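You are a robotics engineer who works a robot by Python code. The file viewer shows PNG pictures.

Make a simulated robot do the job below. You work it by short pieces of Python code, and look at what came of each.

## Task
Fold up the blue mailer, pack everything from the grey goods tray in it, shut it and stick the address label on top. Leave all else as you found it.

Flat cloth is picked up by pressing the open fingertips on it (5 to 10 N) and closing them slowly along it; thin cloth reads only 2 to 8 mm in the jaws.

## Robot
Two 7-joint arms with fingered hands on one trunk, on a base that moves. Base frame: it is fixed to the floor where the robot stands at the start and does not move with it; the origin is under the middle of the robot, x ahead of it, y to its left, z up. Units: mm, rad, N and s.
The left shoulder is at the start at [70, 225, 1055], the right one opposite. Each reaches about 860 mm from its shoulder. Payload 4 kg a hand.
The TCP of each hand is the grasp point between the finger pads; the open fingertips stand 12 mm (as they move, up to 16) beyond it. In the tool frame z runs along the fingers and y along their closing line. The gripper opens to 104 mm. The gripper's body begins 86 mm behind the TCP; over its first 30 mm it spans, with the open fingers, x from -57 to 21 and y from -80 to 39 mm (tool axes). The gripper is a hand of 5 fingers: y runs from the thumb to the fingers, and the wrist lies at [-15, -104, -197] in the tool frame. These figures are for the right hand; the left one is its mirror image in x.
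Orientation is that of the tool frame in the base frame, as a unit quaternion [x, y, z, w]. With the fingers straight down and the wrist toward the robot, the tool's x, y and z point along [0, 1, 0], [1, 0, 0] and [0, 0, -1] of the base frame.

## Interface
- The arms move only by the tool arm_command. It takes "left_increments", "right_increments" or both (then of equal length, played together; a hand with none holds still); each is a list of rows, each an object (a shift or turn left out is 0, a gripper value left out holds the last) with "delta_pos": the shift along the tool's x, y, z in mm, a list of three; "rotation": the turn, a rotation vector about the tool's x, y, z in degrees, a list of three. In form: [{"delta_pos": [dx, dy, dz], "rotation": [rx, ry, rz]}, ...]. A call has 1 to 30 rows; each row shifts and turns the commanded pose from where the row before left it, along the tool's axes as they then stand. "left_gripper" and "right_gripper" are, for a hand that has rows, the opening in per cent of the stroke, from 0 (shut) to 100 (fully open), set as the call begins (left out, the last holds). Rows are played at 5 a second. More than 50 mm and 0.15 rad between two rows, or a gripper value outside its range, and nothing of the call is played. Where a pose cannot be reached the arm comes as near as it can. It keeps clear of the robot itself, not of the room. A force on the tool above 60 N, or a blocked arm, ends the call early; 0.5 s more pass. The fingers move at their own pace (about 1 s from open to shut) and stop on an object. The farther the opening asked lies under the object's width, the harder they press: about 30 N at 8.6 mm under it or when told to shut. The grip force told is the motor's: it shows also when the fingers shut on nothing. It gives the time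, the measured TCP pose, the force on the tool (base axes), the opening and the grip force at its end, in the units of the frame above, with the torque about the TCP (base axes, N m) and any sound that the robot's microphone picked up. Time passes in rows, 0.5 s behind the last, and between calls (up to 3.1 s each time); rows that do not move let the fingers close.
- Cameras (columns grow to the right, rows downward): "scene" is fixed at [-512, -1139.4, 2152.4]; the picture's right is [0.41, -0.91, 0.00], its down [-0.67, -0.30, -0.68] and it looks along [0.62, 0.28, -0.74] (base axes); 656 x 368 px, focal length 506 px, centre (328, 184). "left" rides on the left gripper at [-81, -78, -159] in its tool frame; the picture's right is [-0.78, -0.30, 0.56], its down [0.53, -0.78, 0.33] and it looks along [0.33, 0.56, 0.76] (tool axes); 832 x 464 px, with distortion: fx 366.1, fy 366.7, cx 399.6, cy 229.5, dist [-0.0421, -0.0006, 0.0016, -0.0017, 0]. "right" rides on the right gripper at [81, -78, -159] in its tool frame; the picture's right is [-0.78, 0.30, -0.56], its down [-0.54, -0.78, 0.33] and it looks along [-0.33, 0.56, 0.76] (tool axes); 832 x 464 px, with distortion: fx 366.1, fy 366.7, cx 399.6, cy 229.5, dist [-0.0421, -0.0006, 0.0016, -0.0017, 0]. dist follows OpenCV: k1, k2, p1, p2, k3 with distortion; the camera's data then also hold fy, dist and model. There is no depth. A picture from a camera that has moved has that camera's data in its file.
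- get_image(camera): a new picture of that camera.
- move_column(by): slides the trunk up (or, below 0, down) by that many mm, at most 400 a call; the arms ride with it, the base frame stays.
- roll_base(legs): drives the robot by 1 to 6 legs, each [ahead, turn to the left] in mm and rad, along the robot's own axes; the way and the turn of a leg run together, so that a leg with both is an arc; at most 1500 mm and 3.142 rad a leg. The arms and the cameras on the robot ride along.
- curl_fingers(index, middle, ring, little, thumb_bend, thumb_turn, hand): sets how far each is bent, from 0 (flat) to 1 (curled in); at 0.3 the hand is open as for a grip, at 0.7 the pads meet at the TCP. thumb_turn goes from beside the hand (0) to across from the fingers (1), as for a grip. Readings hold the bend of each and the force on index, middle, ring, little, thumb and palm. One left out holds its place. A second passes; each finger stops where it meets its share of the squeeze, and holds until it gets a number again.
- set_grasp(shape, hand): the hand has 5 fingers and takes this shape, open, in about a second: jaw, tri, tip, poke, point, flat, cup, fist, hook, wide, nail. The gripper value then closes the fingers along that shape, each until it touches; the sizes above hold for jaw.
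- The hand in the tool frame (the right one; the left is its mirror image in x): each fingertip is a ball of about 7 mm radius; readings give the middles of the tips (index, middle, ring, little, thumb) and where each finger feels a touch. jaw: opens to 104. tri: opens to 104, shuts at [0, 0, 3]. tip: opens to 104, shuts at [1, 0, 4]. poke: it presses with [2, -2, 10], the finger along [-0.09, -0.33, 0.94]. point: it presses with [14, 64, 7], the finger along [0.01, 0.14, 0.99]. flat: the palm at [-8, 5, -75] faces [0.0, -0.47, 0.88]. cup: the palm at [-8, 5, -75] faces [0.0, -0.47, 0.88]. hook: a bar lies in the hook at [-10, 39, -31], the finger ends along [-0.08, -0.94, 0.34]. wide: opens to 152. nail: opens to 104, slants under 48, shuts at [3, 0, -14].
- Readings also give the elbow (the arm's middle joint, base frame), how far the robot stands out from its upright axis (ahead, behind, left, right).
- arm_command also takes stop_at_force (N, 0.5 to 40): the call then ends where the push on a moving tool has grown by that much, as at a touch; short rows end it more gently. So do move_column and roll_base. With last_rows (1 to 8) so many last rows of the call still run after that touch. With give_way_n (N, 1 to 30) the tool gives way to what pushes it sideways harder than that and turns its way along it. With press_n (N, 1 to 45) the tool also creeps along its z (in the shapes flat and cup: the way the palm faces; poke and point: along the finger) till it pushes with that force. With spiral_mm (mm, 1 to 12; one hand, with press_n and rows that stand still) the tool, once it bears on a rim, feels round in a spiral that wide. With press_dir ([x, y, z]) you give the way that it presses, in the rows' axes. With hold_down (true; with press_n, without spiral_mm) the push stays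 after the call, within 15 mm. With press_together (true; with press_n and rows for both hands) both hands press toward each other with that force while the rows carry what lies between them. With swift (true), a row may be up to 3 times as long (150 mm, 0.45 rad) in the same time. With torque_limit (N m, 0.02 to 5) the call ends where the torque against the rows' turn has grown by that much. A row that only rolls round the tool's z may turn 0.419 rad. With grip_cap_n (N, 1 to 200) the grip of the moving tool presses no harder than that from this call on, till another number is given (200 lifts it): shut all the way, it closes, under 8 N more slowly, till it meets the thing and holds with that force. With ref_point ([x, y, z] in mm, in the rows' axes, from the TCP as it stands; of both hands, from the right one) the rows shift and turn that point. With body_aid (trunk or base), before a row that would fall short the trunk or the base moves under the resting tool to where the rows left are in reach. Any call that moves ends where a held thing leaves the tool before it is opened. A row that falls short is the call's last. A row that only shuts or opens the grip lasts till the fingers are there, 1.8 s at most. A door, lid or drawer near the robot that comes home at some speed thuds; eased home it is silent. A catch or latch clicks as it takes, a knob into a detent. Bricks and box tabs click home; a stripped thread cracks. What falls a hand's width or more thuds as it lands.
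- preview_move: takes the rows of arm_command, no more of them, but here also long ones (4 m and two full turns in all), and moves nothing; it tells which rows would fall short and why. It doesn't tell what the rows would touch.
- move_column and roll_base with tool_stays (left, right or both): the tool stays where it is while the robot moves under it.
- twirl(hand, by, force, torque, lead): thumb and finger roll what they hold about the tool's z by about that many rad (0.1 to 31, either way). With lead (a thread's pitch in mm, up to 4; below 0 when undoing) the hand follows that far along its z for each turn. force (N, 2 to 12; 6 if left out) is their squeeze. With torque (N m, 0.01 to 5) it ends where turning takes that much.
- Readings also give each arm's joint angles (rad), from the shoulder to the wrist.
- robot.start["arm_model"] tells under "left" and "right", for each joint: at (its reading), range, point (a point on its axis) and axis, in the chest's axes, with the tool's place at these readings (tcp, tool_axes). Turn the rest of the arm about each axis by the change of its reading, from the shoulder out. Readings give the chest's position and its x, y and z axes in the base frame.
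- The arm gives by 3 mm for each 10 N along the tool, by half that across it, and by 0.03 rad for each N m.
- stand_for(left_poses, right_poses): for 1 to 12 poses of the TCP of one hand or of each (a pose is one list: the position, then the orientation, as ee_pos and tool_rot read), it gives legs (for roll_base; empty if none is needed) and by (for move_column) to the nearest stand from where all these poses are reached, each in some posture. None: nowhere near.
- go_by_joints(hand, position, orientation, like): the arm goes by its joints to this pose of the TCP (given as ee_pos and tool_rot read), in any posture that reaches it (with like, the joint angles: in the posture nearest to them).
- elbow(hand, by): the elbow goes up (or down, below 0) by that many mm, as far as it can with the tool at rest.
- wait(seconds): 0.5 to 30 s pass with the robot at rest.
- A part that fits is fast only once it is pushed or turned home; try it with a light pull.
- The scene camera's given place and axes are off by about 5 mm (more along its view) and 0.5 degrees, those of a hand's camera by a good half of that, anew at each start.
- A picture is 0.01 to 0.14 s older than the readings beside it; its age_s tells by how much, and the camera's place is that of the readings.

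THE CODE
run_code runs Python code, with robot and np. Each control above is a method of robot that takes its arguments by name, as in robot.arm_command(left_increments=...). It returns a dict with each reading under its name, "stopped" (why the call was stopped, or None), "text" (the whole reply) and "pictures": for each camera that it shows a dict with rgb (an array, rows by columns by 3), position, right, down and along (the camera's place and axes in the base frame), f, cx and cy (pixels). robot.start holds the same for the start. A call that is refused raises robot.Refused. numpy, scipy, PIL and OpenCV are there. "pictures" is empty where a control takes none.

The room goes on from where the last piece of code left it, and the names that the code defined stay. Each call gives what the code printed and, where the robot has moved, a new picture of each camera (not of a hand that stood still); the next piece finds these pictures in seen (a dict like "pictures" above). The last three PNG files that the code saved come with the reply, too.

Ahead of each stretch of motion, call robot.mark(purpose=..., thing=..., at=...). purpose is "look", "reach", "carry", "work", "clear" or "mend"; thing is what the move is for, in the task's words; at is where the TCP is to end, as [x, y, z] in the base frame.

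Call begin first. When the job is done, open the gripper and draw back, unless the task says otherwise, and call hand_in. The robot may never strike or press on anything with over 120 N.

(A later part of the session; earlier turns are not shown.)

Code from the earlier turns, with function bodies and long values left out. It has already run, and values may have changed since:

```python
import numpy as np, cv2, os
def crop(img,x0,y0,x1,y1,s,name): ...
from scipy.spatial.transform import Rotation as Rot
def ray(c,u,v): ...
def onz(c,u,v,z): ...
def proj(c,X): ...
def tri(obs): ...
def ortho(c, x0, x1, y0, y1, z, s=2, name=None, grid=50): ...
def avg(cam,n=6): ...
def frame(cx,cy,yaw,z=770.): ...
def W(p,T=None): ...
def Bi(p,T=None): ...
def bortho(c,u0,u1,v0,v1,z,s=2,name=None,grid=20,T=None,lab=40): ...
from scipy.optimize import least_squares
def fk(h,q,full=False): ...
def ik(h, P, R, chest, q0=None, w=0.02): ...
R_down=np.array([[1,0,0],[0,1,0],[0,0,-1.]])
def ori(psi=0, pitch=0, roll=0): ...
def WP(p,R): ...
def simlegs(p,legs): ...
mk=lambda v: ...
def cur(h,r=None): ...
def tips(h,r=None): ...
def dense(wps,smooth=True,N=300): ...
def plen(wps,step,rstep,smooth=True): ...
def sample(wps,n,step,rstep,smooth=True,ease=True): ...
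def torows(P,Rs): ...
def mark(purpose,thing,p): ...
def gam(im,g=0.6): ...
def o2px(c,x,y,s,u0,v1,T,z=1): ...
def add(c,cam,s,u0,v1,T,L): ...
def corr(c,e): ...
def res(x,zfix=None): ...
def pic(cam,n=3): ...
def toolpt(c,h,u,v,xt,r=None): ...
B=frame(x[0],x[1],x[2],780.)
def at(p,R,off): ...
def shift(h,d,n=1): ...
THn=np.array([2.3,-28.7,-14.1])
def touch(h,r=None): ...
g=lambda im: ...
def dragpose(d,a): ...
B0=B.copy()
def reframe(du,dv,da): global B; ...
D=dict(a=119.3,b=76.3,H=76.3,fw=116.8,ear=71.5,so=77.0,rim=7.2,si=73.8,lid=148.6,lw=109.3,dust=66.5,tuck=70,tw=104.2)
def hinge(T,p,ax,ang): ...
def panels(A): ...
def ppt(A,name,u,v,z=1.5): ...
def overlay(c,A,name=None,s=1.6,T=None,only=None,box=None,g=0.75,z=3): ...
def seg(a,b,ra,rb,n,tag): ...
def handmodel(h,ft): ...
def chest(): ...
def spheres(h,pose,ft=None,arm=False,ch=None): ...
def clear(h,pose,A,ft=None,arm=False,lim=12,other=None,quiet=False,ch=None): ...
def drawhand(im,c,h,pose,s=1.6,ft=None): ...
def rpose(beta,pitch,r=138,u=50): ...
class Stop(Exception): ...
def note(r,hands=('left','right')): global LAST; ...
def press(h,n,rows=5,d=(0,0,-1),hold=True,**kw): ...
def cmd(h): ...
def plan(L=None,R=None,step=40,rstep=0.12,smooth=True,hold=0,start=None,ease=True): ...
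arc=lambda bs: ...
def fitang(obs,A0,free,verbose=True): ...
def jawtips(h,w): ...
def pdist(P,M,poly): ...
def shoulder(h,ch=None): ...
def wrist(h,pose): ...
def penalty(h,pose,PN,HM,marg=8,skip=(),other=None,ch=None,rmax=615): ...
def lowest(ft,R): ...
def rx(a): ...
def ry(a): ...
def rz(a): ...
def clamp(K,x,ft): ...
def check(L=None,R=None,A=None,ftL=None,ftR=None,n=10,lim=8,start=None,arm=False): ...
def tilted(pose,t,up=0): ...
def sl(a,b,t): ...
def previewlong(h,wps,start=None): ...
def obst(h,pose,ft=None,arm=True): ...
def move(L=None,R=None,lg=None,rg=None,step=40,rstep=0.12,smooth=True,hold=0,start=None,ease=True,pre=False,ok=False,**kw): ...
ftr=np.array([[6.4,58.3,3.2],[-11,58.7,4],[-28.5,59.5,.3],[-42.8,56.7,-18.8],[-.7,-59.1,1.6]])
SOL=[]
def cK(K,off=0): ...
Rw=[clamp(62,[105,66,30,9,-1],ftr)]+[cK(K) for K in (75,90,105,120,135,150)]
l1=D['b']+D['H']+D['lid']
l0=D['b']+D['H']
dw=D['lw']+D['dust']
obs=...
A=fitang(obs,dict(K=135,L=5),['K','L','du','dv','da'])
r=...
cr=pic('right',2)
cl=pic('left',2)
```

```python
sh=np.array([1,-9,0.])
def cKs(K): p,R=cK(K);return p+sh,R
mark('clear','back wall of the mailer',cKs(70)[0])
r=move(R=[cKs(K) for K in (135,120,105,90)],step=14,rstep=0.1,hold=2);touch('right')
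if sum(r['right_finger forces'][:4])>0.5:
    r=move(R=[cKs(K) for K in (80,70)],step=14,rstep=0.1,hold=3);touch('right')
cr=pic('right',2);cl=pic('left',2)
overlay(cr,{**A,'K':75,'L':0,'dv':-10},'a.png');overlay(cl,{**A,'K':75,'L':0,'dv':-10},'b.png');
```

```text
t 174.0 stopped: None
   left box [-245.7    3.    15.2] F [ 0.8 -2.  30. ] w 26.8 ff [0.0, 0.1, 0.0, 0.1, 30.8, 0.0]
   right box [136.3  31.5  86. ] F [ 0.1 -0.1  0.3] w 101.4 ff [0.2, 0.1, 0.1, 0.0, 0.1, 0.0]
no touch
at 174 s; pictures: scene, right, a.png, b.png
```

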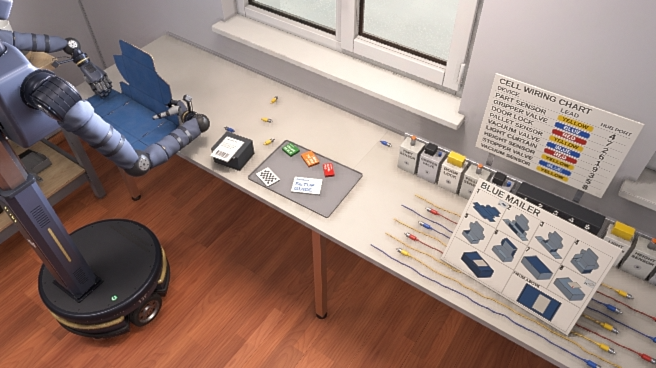

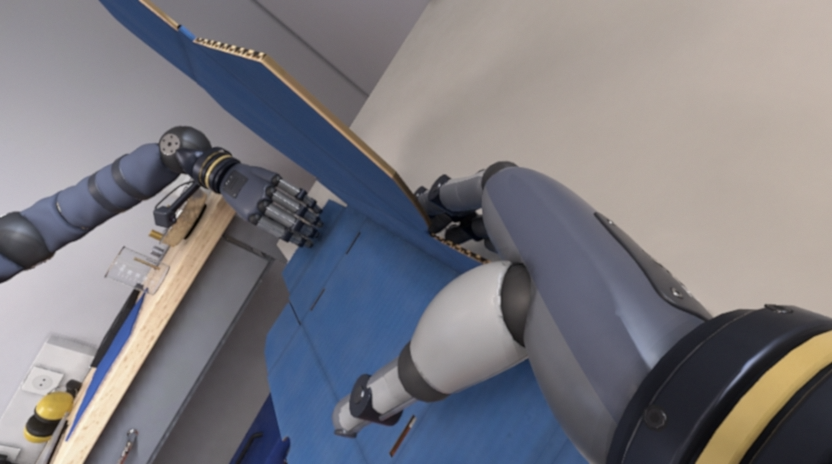

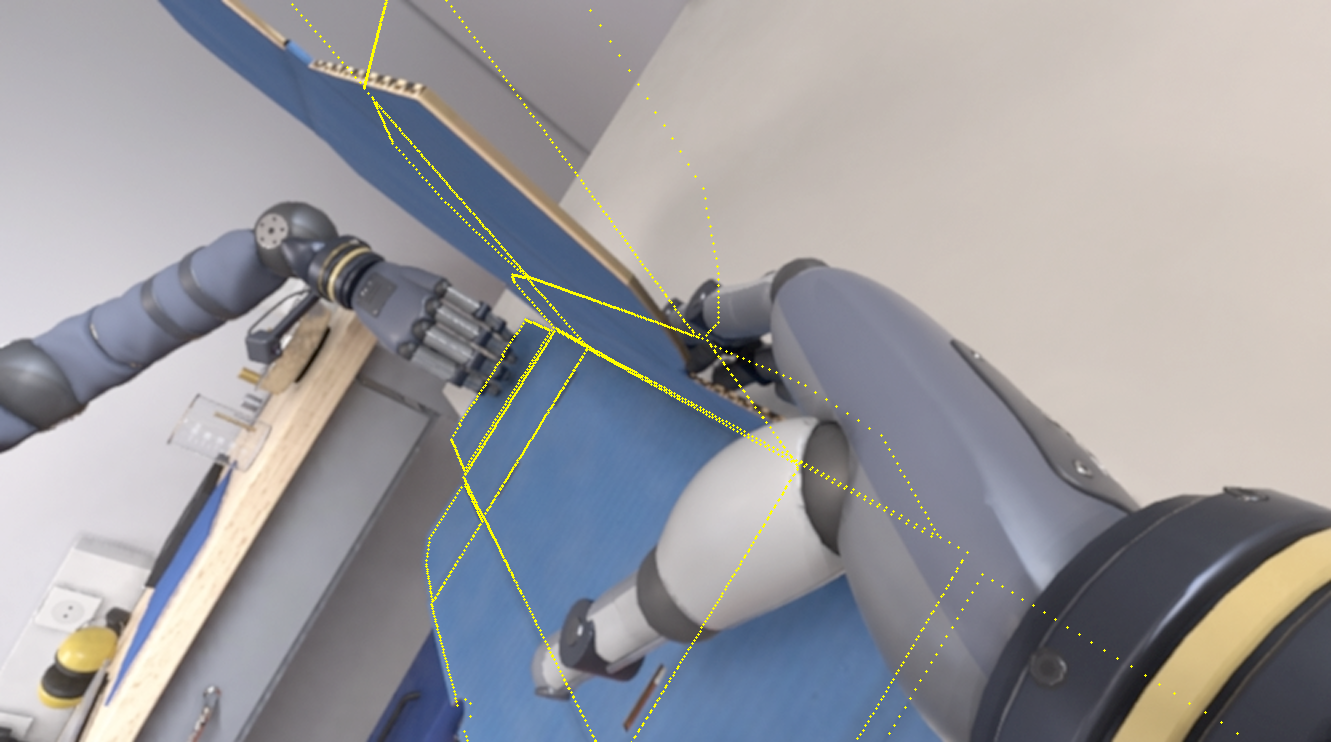

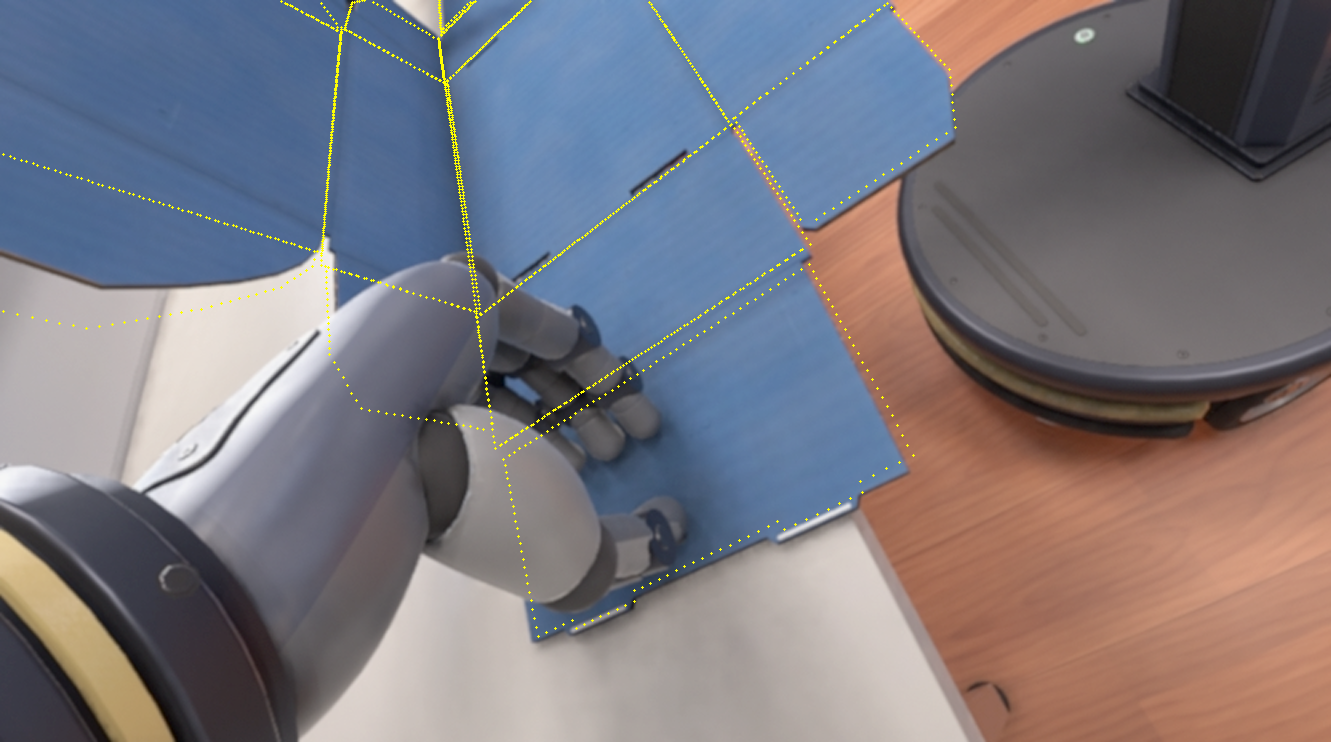

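```python
def bluemap(c):
    im=cv2.GaussianBlur(c['rgb'].astype(np.float32),(0,0),0.7);r_,g_,b_=im[...,0],im[...,1],im[...,2]
    return np.clip(((b_-r_)/(b_+r_+10)-0.10)/0.14,0,1)
def edgepts(A,c,only=None,ds=6):
    out=[];cp=Bi(c['position'])
    for k,(M,poly) in panels(A).items():
        if only and k not in only: continue
        z=3. if (M[:3,:3].T@(cp-M[:3,3]))[2]>1.5 else 0.
        P=np.array(poly+poly[:1],float)
        for i in range(len(poly)):
            L=np.linalg.norm(P[i+1]-P[i]);n=int(L/ds)
            for t in (np.arange(n)+.5)/max(n,1): out.append((k,np.r_[P[i]+t*(P[i+1]-P[i]),z,1],np.r_[(P[i+1]-P[i])/L,0,0]))
    return out
def track(cams,A0,free,only=None,its=(14,8,5,3),prior=0.02,verbose=True):
    A=dict(A0);maps=[bluemap(c) for c in cams]
    for rad in its:
        data=[];PN=panels(A)
        for c,bm in zip(cams,maps):
            E=edgepts(A,c,only);X=np.array([(PN[k][0]@p)[:3] for k,p,t in E]);T=np.array([(PN[k][0]@t)[:3] for k,p,t in E])
            Xw=W(X);dd=Xw-c['position'];ok=(dd@c['along'])>0.55*np.linalg.norm(dd,axis=1)
            uv=proj(c,Xw);tn=proj(c,W(X+T))-uv;tn/=np.linalg.norm(tn,axis=1)[:,None]+1e-9;nr=np.stack([-tn[:,1],tn[:,0]],1)
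            ok&=(uv[:,0]>4)&(uv[:,0]<bm.shape[1]-4)&(uv[:,1]>4)&(uv[:,1]<bm.shape[0]-4)
            # hidden by other panels?
            cp=Bi(c['position'])
            for k2,(M,poly) in PN.items():
                o=(cp-M[:3,3])@M[:3,:3];Q=(X-M[:3,3])@M[:3,:3];den=Q[:,2]-o[2];t=(1.5-o[2])/np.where(abs(den)<1e-6,1e-6,den)
                H_=o+(Q-o)*t[:,None];ins=pdist(H_,np.eye(4),poly)<-1.49
                ok&=~(ins&(t>0)&(t<0.97)&np.array([k!=k2 for k,_,_ in E]))
            s=np.arange(-rad-2,rad+2.1,0.5);S=uv[:,None]+nr[:,None]*s[None,:,None]
            prof=cv2.remap(bm,S[...,0].astype(np.float32),S[...,1].astype(np.float32),cv2.INTER_LINEAR,borderMode=cv2.BORDER_REPLICATE)
            g=np.abs(prof[:,6:]-prof[:,:-6])*(1-0.3*np.abs(s[3:-3])/(rad+2));j=g.argmax(1);ok&=g.max(1)>0.5
            idx=np.where(ok)[0];data.append((c,[E[i][0] for i in idx],np.array([E[i][1] for i in idx]),uv[idx]+nr[idx]*s[3:-3][j[idx]][:,None],nr[idx]))
        def f(x):
            PN=panels({**A,**dict(zip(free,x))});o=[]
            for c,ks,Pp,tg,nr in data:
                if len(ks): o.append(((proj(c,W(np.einsum('nij,nj->ni',np.array([PN[k][0] for k in ks]),Pp)[:,:3]))-tg)*nr).sum(1))
            return np.concatenate(o+[prior*(x-np.array([A0.get(k,0) for k in free]))])
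        s_=least_squares(f,np.array([A.get(k,0) for k in free],float)+1e-3,loss='cauchy',f_scale=max(1.,rad/4),diff_step=None)
        A.update(dict(zip(free,np.round(s_.x,1).tolist())))
    if verbose: print({k:A[k] for k in free},'n',[len(d[1]) for d in data],'med',np.median(abs(s_.fun)).round(2))
    return A
A=track([cl,cr],dict(K=89,L=0,du=0,dv=-9,da=-1.5),['K','L','du','dv','da','eKR','eKL','dR','dL','F'])
overlay(cr,A,'a.png');overlay(cl,A,'b.png');
```

```text
{'K': 86.9, 'L': -2.5, 'du': -0.7, 'dv': -11.4, 'da': -2.1, 'eKR': -5.0, 'eKL': -9.8, 'dR': -2.0, 'dL': -2.9, 'F': 2.5} n [134, 246] med 0.89
at 174 s; pictures: a.png, b.png
```

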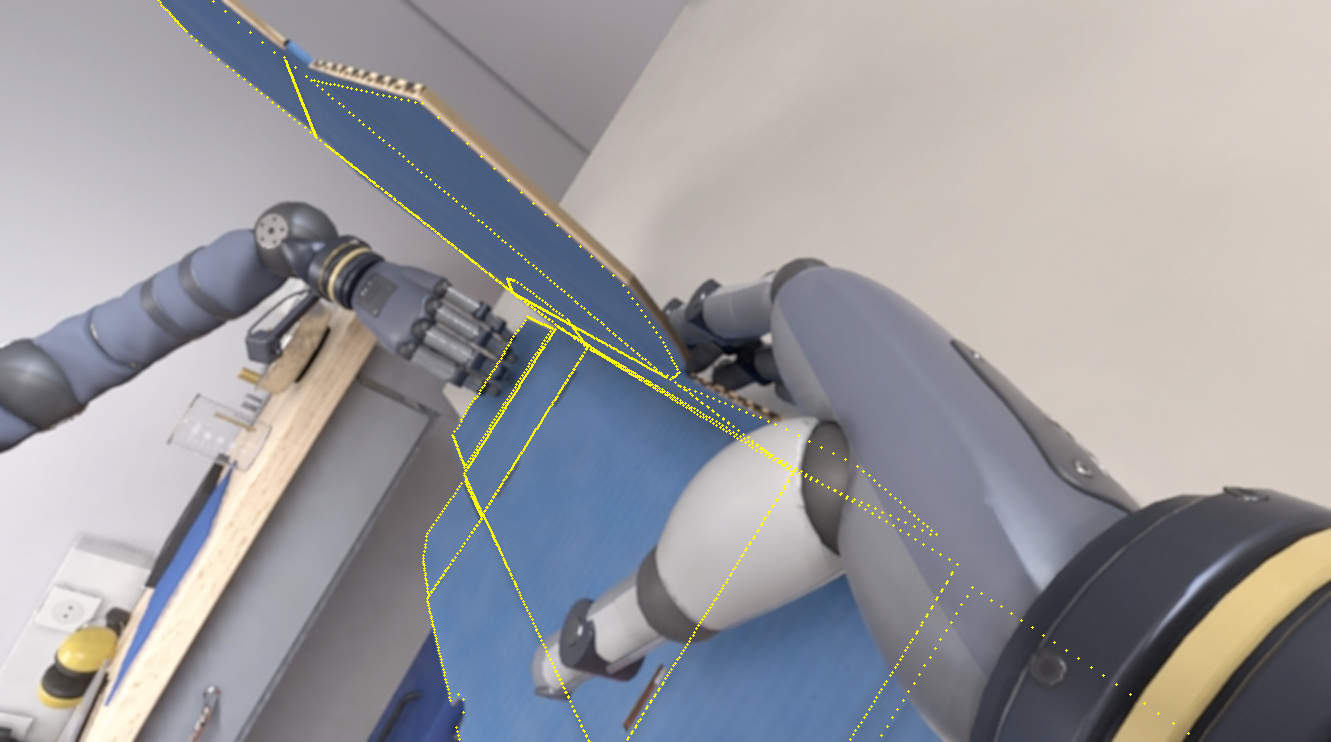

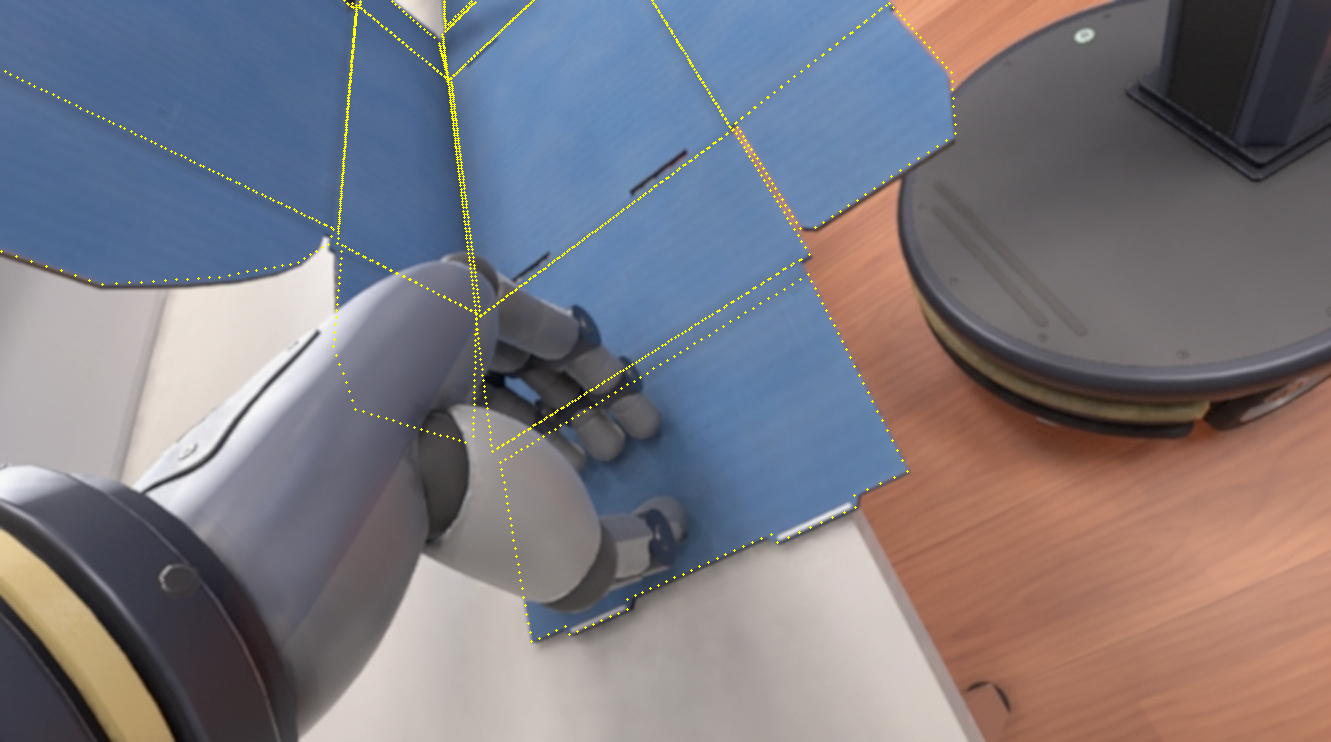

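```python
def hinge(T,p,ax,ang):
    M=np.eye(4);M[:3,:3]=Rot.from_rotvec(np.array(ax,float)*np.radians(ang)).as_matrix();p=np.array([p[0],p[1],HZ]);M[:3,3]=p-M[:3,:3]@p;return T@M
for HZ in (1.5,3.0): A2=track([cl,cr],A,['K','L','du','dv','da','eKR','eKL','dR','dL','F'])
HZ=3.0
EDGE=[W([0,-176.0,0],B0),W([300,-192,0],B0)]
def edge_v(u):
    a,b=Bi(EDGE[0]),Bi(EDGE[1]);return a[1]+(u-a[0])*(b[1]-a[1])/(b[0]-a[0])
reframe(A2['du'],A2['dv'],A2['da']);TABLE_V=edge_v(0);print(edge_v(-160),TABLE_V,edge_v(160))
def optpath(h,ft,fi,targets,x0,skip,marg=6,wo=0.06,wp=0.0,xpref=None,other=None,Rref=None,rmax=600,show=True):
    # targets: list of (A, point for the fingertip centre); orientation found near the one before
    HM=handmodel(h,ft);R=x0;out=[]
    for A,pt in targets:
        PN=list(panels(A).values());Rp=R
        def pose_(x): return at(pt,Rot.from_rotvec(np.radians(x)).as_matrix()@Rp,ft[fi])
        def f(x):
            ps=pose_(x);e=[penalty(h,ps,PN,HM,marg,skip=skip,other=other,rmax=rmax),wo*x]
            if xpref is not None: e.append(wp*Rot.from_matrix(ps[1]@(xpref(A) if callable(xpref) else xpref).T).as_rotvec(degrees=True))
            return np.concatenate(e)
        s=min((least_squares(f,np.array(x,float),diff_step=None,x_scale=10) for x in([.1,.1,.1],[15,0,0],[0,15,0],[0,-15,0],[-15,0,0],[0,0,15],[0,0,-15])),key=lambda s:s.cost)
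        ps=pose_(s.x);R=ps[1];out.append(ps)
        if show: print(eul(R),round(s.cost,1),end=' ');clear(h,ps,A,ft,arm=True,lim=marg)
    return out
def eul(R):
    e=Rot.from_matrix(R@R_down.T).as_euler('ZYX',degrees=True);return np.round([e[0],e[2],e[1]])
print(eul(cur('right')[1]),tips('right').round())
def eartg(name,e,A,rho=60,z=17,off=9):
    s=1 if name[2]=='R' else -1;sv=1 if name[1]=='K' else -1;A={**A,name:e}
    return A,ppt(A,name,s*(D['fw']+rho),sv*(D['b']+z-3),1.5-off)
tg=[eartg('eKR',e,dict(K=88,L=-2)) for e in (-8,20,45,70,95,120,142)]
for fi in (0,1):
  for R0_ in (ori(30,10,35),):
    print(fi);P=optpath('right',ftr,fi,tg,R0_,skip=('Itip','Mtip'),marg=5)
```

```text
{'K': 86.6, 'L': -2.0, 'du': -0.8, 'dv': -10.3, 'da': -1.8, 'eKR': -2.3, 'eKL': -8.1, 'dR': -0.4, 'dL': -1.9, 'F': 2.6} n [144, 299] med 0.66
{'K': 87.5, 'L': -3.0, 'du': -0.9, 'dv': -10.6, 'da': -1.9, 'eKR': -2.1, 'eKL': -2.2, 'dR': -0.3, 'dL': -1.8, 'F': 2.6} n [136, 326] med 0.78
frame [656.7 288.3 780. ] -13.05
-47.01969515376844 -39.62228455764981 -32.22487396153118
[ -9. -43.  79.] [[100.  94.  84.]
 [102.  94.  67.]
 [108.  95.  52.]
 [129. 104.  39.]
 [167.  -5.  93.]]
0
[ 20. -25.  14.] 3.0 right [204.  51.  42.] Itip/eKR:1 Rtip/table:3 I/eKR:4 Mtip/table:4 Mtip/eKR:5
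[ 20. -31.  15.] 0.1 right [207.  26.  48.] Itip/eKR:1 Mtip/oR:2 Mtip/rR:3 Rtip/iR:3 Rtip/table:3 Rtip/rR:4 I/eKR:5
[  8. -40.  11.] 0.5 right [186.   2.  56.] Itip/eKR:1 Rtip/rR:3 Rtip/iR:3 Rtip/oR:4 Mtip/oR:4 I/eKR:4
[-10. -48.  12.] 0.8 right [156. -15.  62.] Itip/eKR:1 Rtip/oR:3 I/eKR:4 Mtip/oR:5
[-32. -48.  12.] 1.2 right [116. -23.  62.] Itip/eKR:1 Rtip/oR:3 I/eKR:4 Mtip/oR:5
[-56. -46.  12.] 1.5 right [ 73. -14.  61.] Itip/eKR:1 Rtip/base:3 Rtip/oR:3 I/eKR:4 Mtip/base:5
[-77. -39.  12.] 1.7 right [37.  7. 56.] Itip/eKR:1 Rtip/base:3 I/eKR:4 Mtip/base:4
1
[  3. -26.  31.] 1.9 right [183.  45.  47.] Mtip/eKR:1 Itip/eKR:1 Rtip/eKR:3 Rtip/table:3 I/eKR:5
[-16. -39.  22.] 0.7 right [170.  24.  59.] Itip/eKR:-1 Mtip/eKR:1 Rtip/oR:3 Rtip/rR:3 I/eKR:5
[-40. -49.  23.] 0.9 right [151.   9.  66.] Itip/eKR:-1 Mtip/eKR:1 Rtip/oR:3
[-64. -59.  23.] 0.9 right [128.   3.  71.] Itip/eKR:-1 Mtip/eKR:1 Rtip/oR:3
[-88. -69.  22.] 0.9 right [105.   4.  75.] Itip/eKR:-1 Mtip/eKR:1 Rtip/oR:3 Rtip/base:5
[-113.  -74.   19.] 1.0 right [82. 17. 77.] Itip/eKR:-1 Mtip/eKR:1 Rtip/base:4 R/base:5
[-135.  -78.   15.] 0.9 right [67. 34. 78.] Itip/eKR:-1 Mtip/eKR:1 Rtip/base:4 R/base:5
at 174 s; pictures: none, as the robot has not moved
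```

```python
def snug(h,pose,A,name,ft,gap=0.):
    # shift the pose along the panel's normal till the hand just touches it
    M,poly=panels(A)[name];p=pose[0].copy()
    for i in range(3):
        P,r,tg=spheres(h,(p,pose[1]),ft);d=pdist(P,M,poly)-r;j=np.argmin(d);side=np.sign(((P[j]-M[:3,3])@M[:3,2])-1.5) if i else -1
        p=p+M[:3,2]*(d[j]-gap)
    return (p,pose[1]),tg[j],((P[j]-M[:3,3])@M[:3,:3])[:2].round()
A0=dict(K=88,L=-2);EP=[]
for e,o in ((-10,(18,-28,16)),(20,(18,-25,20)),(45,(12,-18,22)),(70,(5,-12,22)),(95,(-5,-7,22)),(120,(-17,-4,21)),(143,(-28,-2,20))):
    A_,pt=eartg('eKR',e,A0,rho=59,z=20,off=14);ps,t,loc=snug('right',at(pt,ori(*o),ftr[0]),A_,'eKR',ftr);EP.append(ps);print(e,t,loc,end=' ');clear('right',ps,A_,ftr,arm=True,lim=6)
p,R=cur('right')
pre=[(p+[35,12,-8],sl(R,EP[0][1],0.3)),(EP[0][0]+[0,14,10],sl(R,EP[0][1],0.85)),(EP[0][0]+[0,8,0],EP[0][1])]
check(R=pre,A=dict(K=80,L=-3),lim=6)
previewlong('right',pre+EP)
```

```text
-10 Itip [176.  93.] right [202.  54.  47.] Itip/eKR:0 Mtip/eKR:3 I/eKR:4 Rtip/table:5
20 Itip [176.  93.] right [206.  22.  44.] Itip/eKR:0 Rtip/iR:2 Rtip/rR:3 Rtip/table:3 Mtip/oR:4 I/eKR:4 Mtip/rR:5 Rtip/oR:5
45 Itip [176.  93.] right [190.  -8.  38.] Itip/eKR:0 Rtip/rR:0 Rtip/oR:0 Rtip/iR:2 Rtip/table:3 I/eKR:4 Mtip/oR:4
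70 Itip [176.  93.] right [163. -30.  34.] Itip/eKR:0 Rtip/oR:1 I/eKR:3 Rtip/table:4 Mtip/oR:4
95 Itip [176.  93.] right [126. -41.  29.] Itip/eKR:-0 Rtip/oR:2 I/eKR:3 Rtip/table:5 Mtip/oR:5
120 Itip [176.  93.] right [ 87. -37.  26.] Itip/eKR:0 Rtip/oR:2 I/eKR:2 Mtip/base:5 Rtip/table:5 Rtip/base:6
143 Itip [176.  93.] right [ 55. -22.  24.] Itip/eKR:0 I/eKR:2 Rtip/base:2 Mtip/base:5 Rtip/table:5
1 right [146.  50.  84.] Itip/dR:-3 Itip/L:-3 Itip/K:-2 Mtip/K:0 Mtip/eKR:1 I/dR:1
2 right [158.  54.  82.] Itip/eKR:1 Itip/K:2 Itip/dR:2 Mtip/eKR:5 I/dR:6
3 right [169.  58.  79.] Itip/eKR:5
10 right [202.  62.  47.] Rtip/table:5 Mtip/table:6
['every row is in reach']
at 174 s; pictures: scene
```

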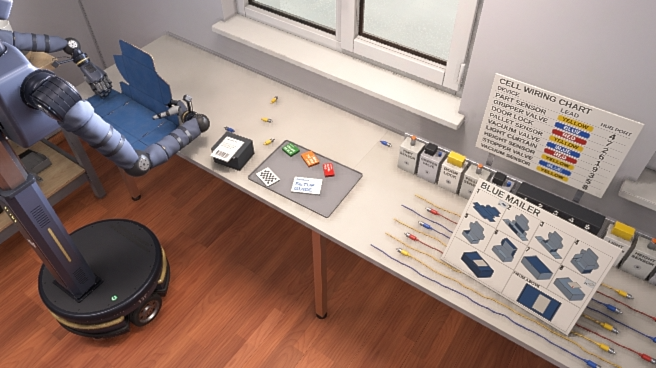

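```python
EP=[]
for e,o in ((-10,(18,-26,14)),(20,(18,-22,15)),(45,(12,-16,15)),(70,(5,-10,15)),(95,(-5,-5,15)),(120,(-17,-2,15)),(145,(-28,0,15))):
    A_,pt=eartg('eKR',e,A0,rho=59,z=22,off=14);ps,t,loc=snug('right',at(pt,ori(*o),ftr[0]),A_,'eKR',ftr);EP.append(ps);print(e,t,loc,end=' ');clear('right',ps,A_,ftr,lim=6)
pre=[(p+[30,14,-6],sl(R,EP[0][1],0.25)),(EP[0][0]+[0,15,10],sl(R,EP[0][1],0.85)),(EP[0][0]+[0,7,0],EP[0][1])]
mark('reach','ear of the mailer',pre[-1][0])
r=move(R=pre,step=22,hold=2)
cr=pic('right',2);cl=pic('left',2)
A=track([cl,cr],dict(K=80,L=-3),['K','L','du','dv','da','eKR','eKL','dR','dL'])
overlay(cr,A,'a.png');overlay(cl,A,'b.png');
```

```text
-10 Itip [176.  95.] right [201.  53.  47.] Itip/eKR:0 Mtip/eKR:3 I/eKR:4
20 Itip [176.  95.] right [204.  20.  45.] Itip/eKR:-0 I/eKR:3
45 Itip [176.  95.] right [188.  -9.  40.] Itip/eKR:-0 I/eKR:3
70 Itip [176.  95.] right [161. -31.  35.] Itip/eKR:0 I/eKR:2
95 Itip [176.  95.] right [125. -41.  30.] Itip/eKR:0 I/eKR:2
120 Itip [176.  95.] right [ 86. -37.  27.] Itip/eKR:-0 I/eKR:2
145 Itip [176.  95.] right [ 53. -20.  25.] Itip/eKR:-0 I/eKR:2
t 176.4 stopped: None
   left box [-245.5    5.5   15.4] F [-0.8 -2.  31.7] w 25.3 ff [0.1, 0.0, 0.0, 0.0, 31.3, 0.0]
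   right box [199.8  61.3  47.7] F [ 0.5 -0.6  0.5] w 101.4 ff [0.0, 0.0, 0.0, 0.0, 0.0, 0.0]
{'K': 82.1, 'L': 9.9, 'du': 1.2, 'dv': -0.1, 'da': -0.1, 'eKR': -0.8, 'eKL': 13.9, 'dR': -2.7, 'dL': -15.1} n [149, 80] med 0.88
at 176 s; pictures: scene, right, a.png, b.png
```

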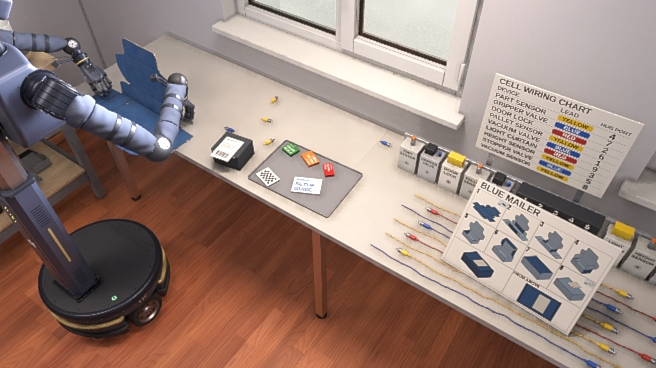

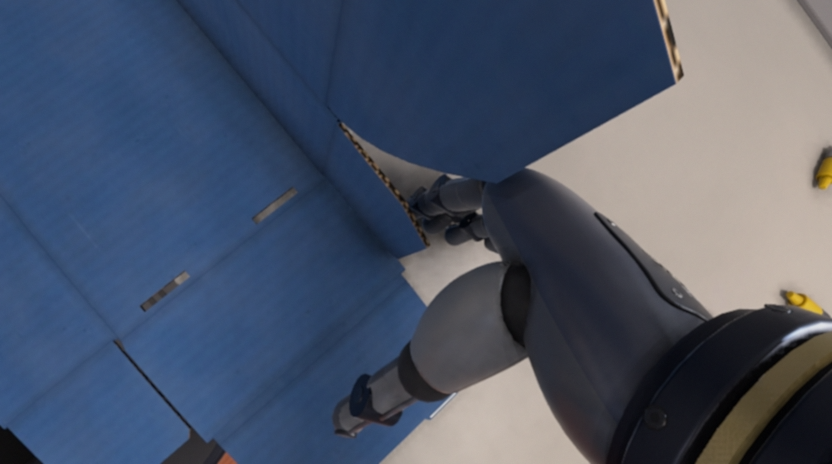

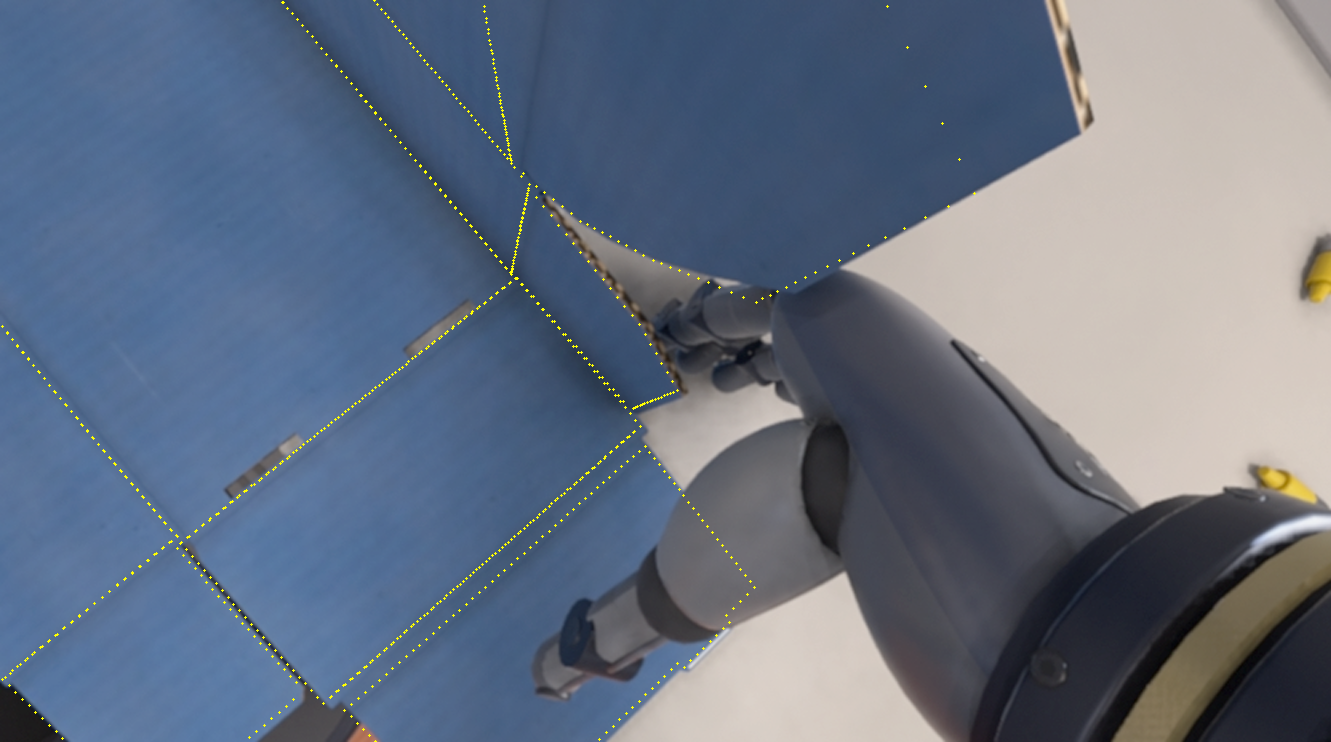

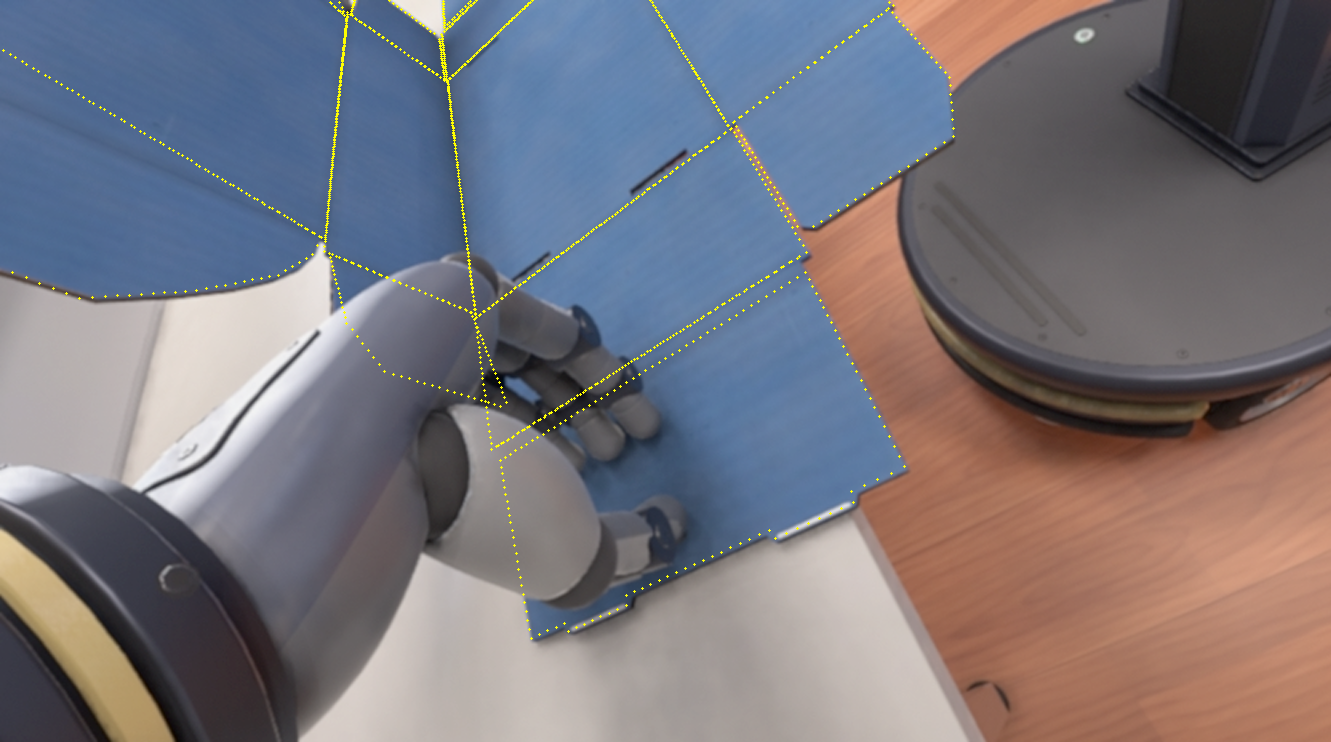

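```python
mark('work','ear of the mailer',EP[-1][0])
r=move(R=EP,step=16,rstep=0.1,hold=2);touch('right')
cr=pic('right',1);cl=pic('left',1)
overlay(cr,dict(K=80,L=-3,eKR=145),'a.png');overlay(cl,dict(K=80,L=-3,eKR=145),'b.png')
for i in range(4):
    r=robot.wait(seconds=4);print(r['time'],r['right_finger forces'])
LAST=r
```

```text
t 180.3 stopped: None
   left box [-245.2    5.1   15.1] F [ 0.9 -2.8 28.9] w 26.3 ff [0.1, 0.0, 0.1, 0.1, 29.9, 0.1]
   right box [ 53.6 -23.6  23.7] F [-0.  -0.7  0.9] w 100.9 ff [0.6, 0.1, 0.1, 0.1, 0.0, 0.1]
I at [69.2 30.  15.8] off [-1.3  6.2 -4.6]
184.3 [0.5, 0.0, 0.0, 0.0, 0.0, 0.0]
188.3 [0.4, 0.0, 0.1, 0.0, 0.0, 0.0]
192.3 [0.4, 0.0, 0.0, 0.0, 0.0, 0.1]
196.3 [0.4, 0.0, 0.0, 0.1, 0.0, 0.1]
at 196 s; pictures: scene, right, a.png, b.png
```

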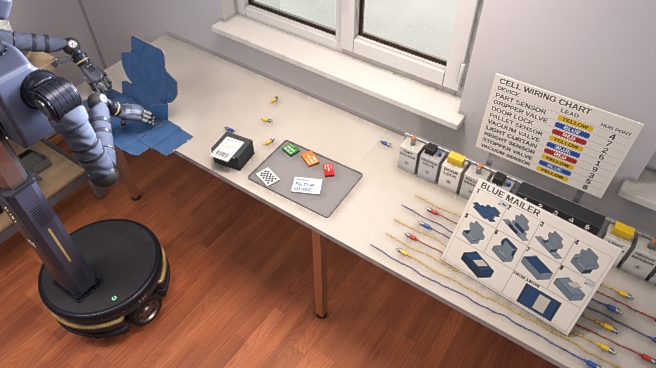

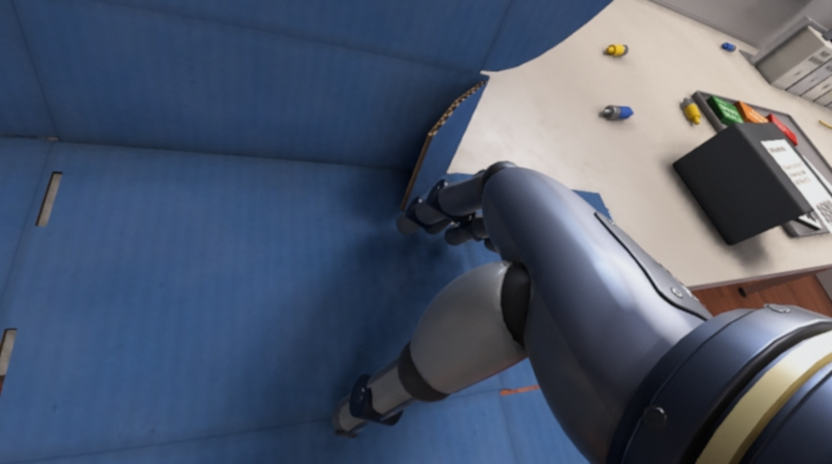

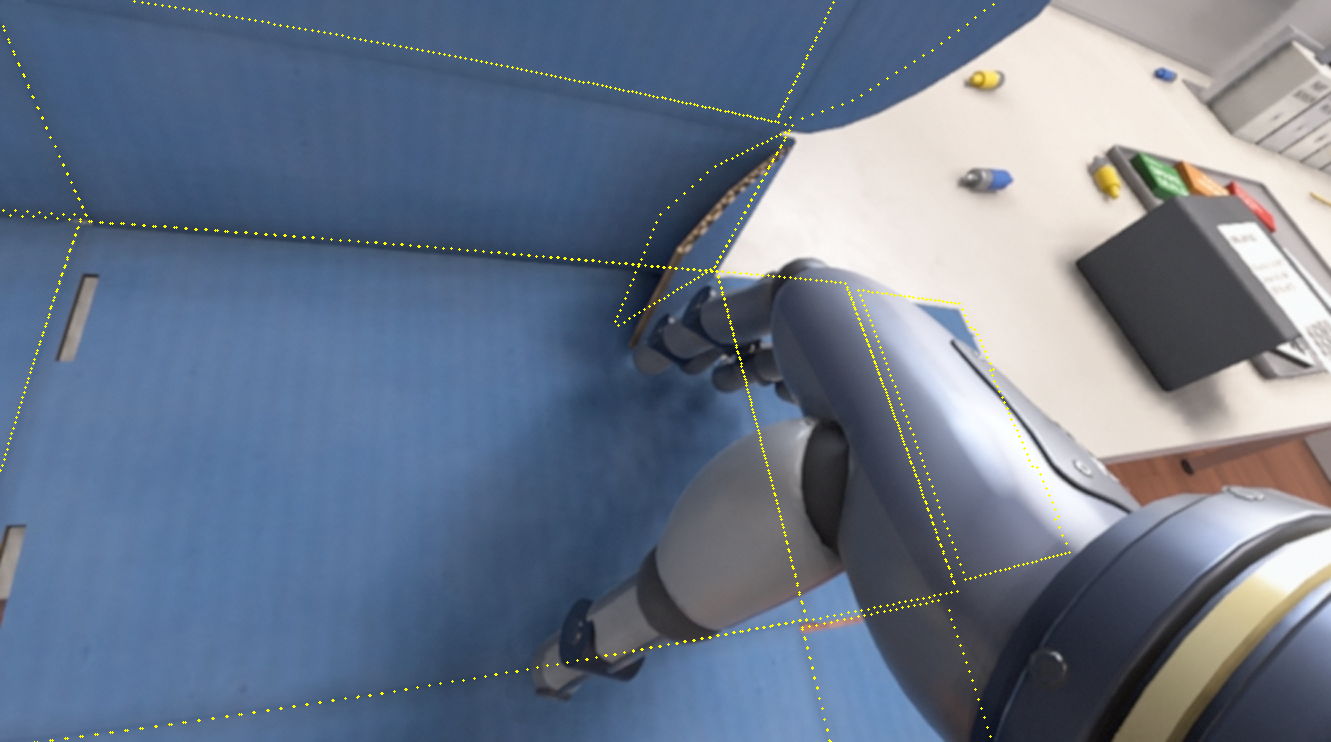

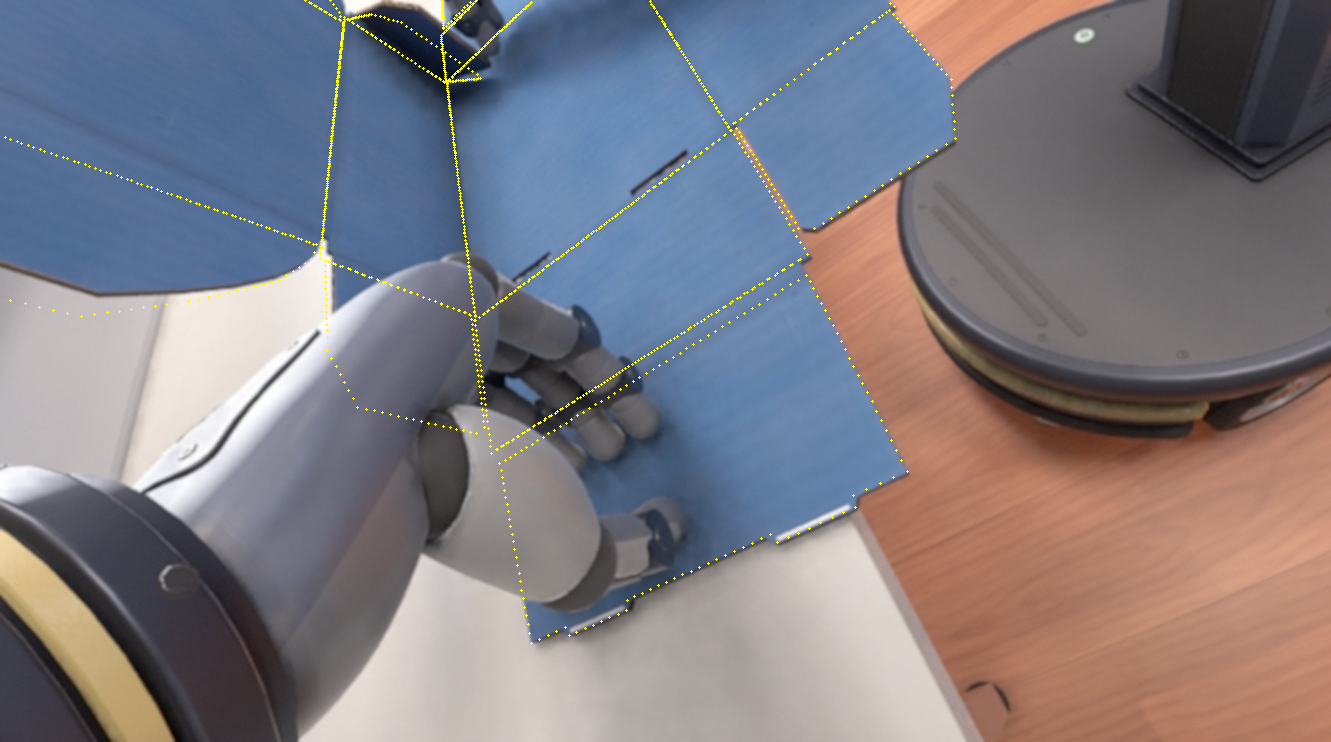

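```python
FTN=np.array([[0.8,26.6,-14.1],[-9.0,-3.9,-46.7],[-25.3,-7.2,-55.4],[-35.6,-7.4,-61.8],[2.3,-28.7,-14.1]])
AB=dict(K=81,L=-3,eKR=80)
LholdB=(np.array([-66,15,23.]),ori(-90,0));ftl=np.array(LAST['left_fingertips'])
def fpose(F,pitch,u=42,r=62,psi=0): return at(ppt(dict(F=F),'F',u,-D['b']-r,-7.5),ori(psi,pitch),THn)
FP=[(0,38),(15,34),(35,26),(55,18),(75,10),(95,5),(115,2),(132,0),(147,0)]
for F,pt in FP:
    clear('right',fpose(F,pt),{**AB,'F':F},FTN,other=spheres('left',(LholdB[0]-[0,0,8],LholdB[1])));clear('left',(LholdB[0]-[0,0,8],LholdB[1]),{**AB,'F':F},ftl,lim=9,quiet=F<130)
p,R=cur('right');pl,Rl=cur('left')
Rw=[(p+[4,-42,14],R),([52,-128,45],ori(-8,18,5))]
Rw2=[at([44,-174,4],ori(0,34),THn),at([42,-170,-13],ori(0,38),THn),at([42,-140,-11],ori(0,38),THn)]
Lw=[(pl+[10,2,24],Rl),([-100,15,42],ori(-90,0)),LholdB]
check(Lw,Rw,AB,lim=8);check(R=Rw2,A=AB,ftR=FTN,start={'right':(np.array(Rw[-1][0],float),Rw[-1][1]),'left':LholdB},lim=6)
previewlong('right',Rw+Rw2+[fpose(*a) for a in FP]);previewlong('left',Lw)
```

```text
right [  44. -107.   -1.] Ttip/F:0 T/F:1
right [  44. -107.   13.] Ttip/F:-0 T/F:4
right [  44. -101.   30.] Ttip/F:0 T/F:6
right [ 44. -89.  43.] Ttip/F:-0 T/F:8
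right [ 44. -72.  51.] Ttip/F:0 T/F:10
right [ 44. -52.  54.] Ttip/F:0 T/F:11
right [ 44. -30.  51.] Ttip/F:0 T/F:12
right [ 44. -14.  42.] Ttip/F:0 T/F:12
left [-66.  15.  15.] Itip/base:1 Mtip/base:1 Ttip/base:2 Rtip/base:4 Itip/table:4 Mtip/table:4 Ttip/table:5 Rtip/table:7 M/base:7
right [44. -1. 31.] Ttip/F:0 T/F:10
left [-66.  15.  15.] Itip/base:1 Mtip/base:1 Ttip/base:2 Rtip/base:4 Itip/table:4 Mtip/table:4 Ttip/table:5 Rtip/table:7 M/base:7
9 right [  44. -121.   -6.] Ttip/F:5
10 right [  44. -109.   -4.] Ttip/F:4 T/F:5
['every row is in reach']
['every row is in reach']
at 196 s; pictures: scene
```

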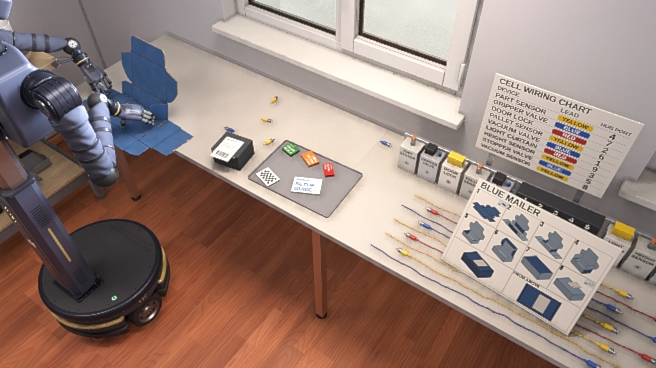

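```python
mark('reach','front wall of the mailer',Rw2[-1][0])
r=move(Lw,Rw,lg=15,step=30)
r=press('left',20,6)
r=note(robot.set_grasp(shape='nail',hand='right'))
cr=pic('right',2);cl=pic('left',2)
A=track([cl,cr],dict(AB,F=2),['du','dv','da','F'],only=['F','eFR','eFL','oL','oR','iR','iL','base'])
overlay(cr,A,'a.png');overlay(cl,A,'b.png');
```

```text
t 198.8 stopped: None
   left box [-69.8  13.2  15.4] F [-0.6 -0.5  5.3] w 20.3 ff [1.4, 0.1, 0.0, 0.1, 4.6, 0.0]
   right box [  53.4 -127.5   44.7] F [-0.4  0.6  0.8] w 101.4 ff [0.0, 0.0, 0.0, 0.0, 0.0, 0.0]
t 200.3 stopped: None
   left box [-69.3  13.5  15.3] F [-2.9 -2.  23.6] w 19.4 ff [4.4, 1.9, 0.0, 0.0, 16.3, 0.0]
   right box [  53.  -129.2   46.7] F [0.  0.7 0.4] w 101.4 ff [0.1, 0.0, 0.1, 0.0, 0.0, 0.1]
I at [-49.5   3.7   3.2] off [ 1.  -3.6 -8.3]
M at [-52.  22.   3.] off [-2.1 -3.2 -8.4]
T at [-92.6   9.2   2.8] off [-4.3 -3.5 -8.5]
t 201.2 stopped: None
   left box [-69.6  14.3  15.8] F [-3.5 -2.5 21.3] w 23.3 ff [7.1, 3.8, 0.0, 0.0, 10.4, 0.1]
   right box [  52.9 -129.    46.7] F [0.4 0.2 0.3] w 102.1 ff [0.1, 0.1, 0.0, 0.1, 0.0, 0.0]
{'du': 0.6, 'dv': 1.2, 'da': -0.2, 'F': -1.2} n [84, 83] med 0.63
at 201 s; pictures: scene, right, left, a.png, b.png
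```

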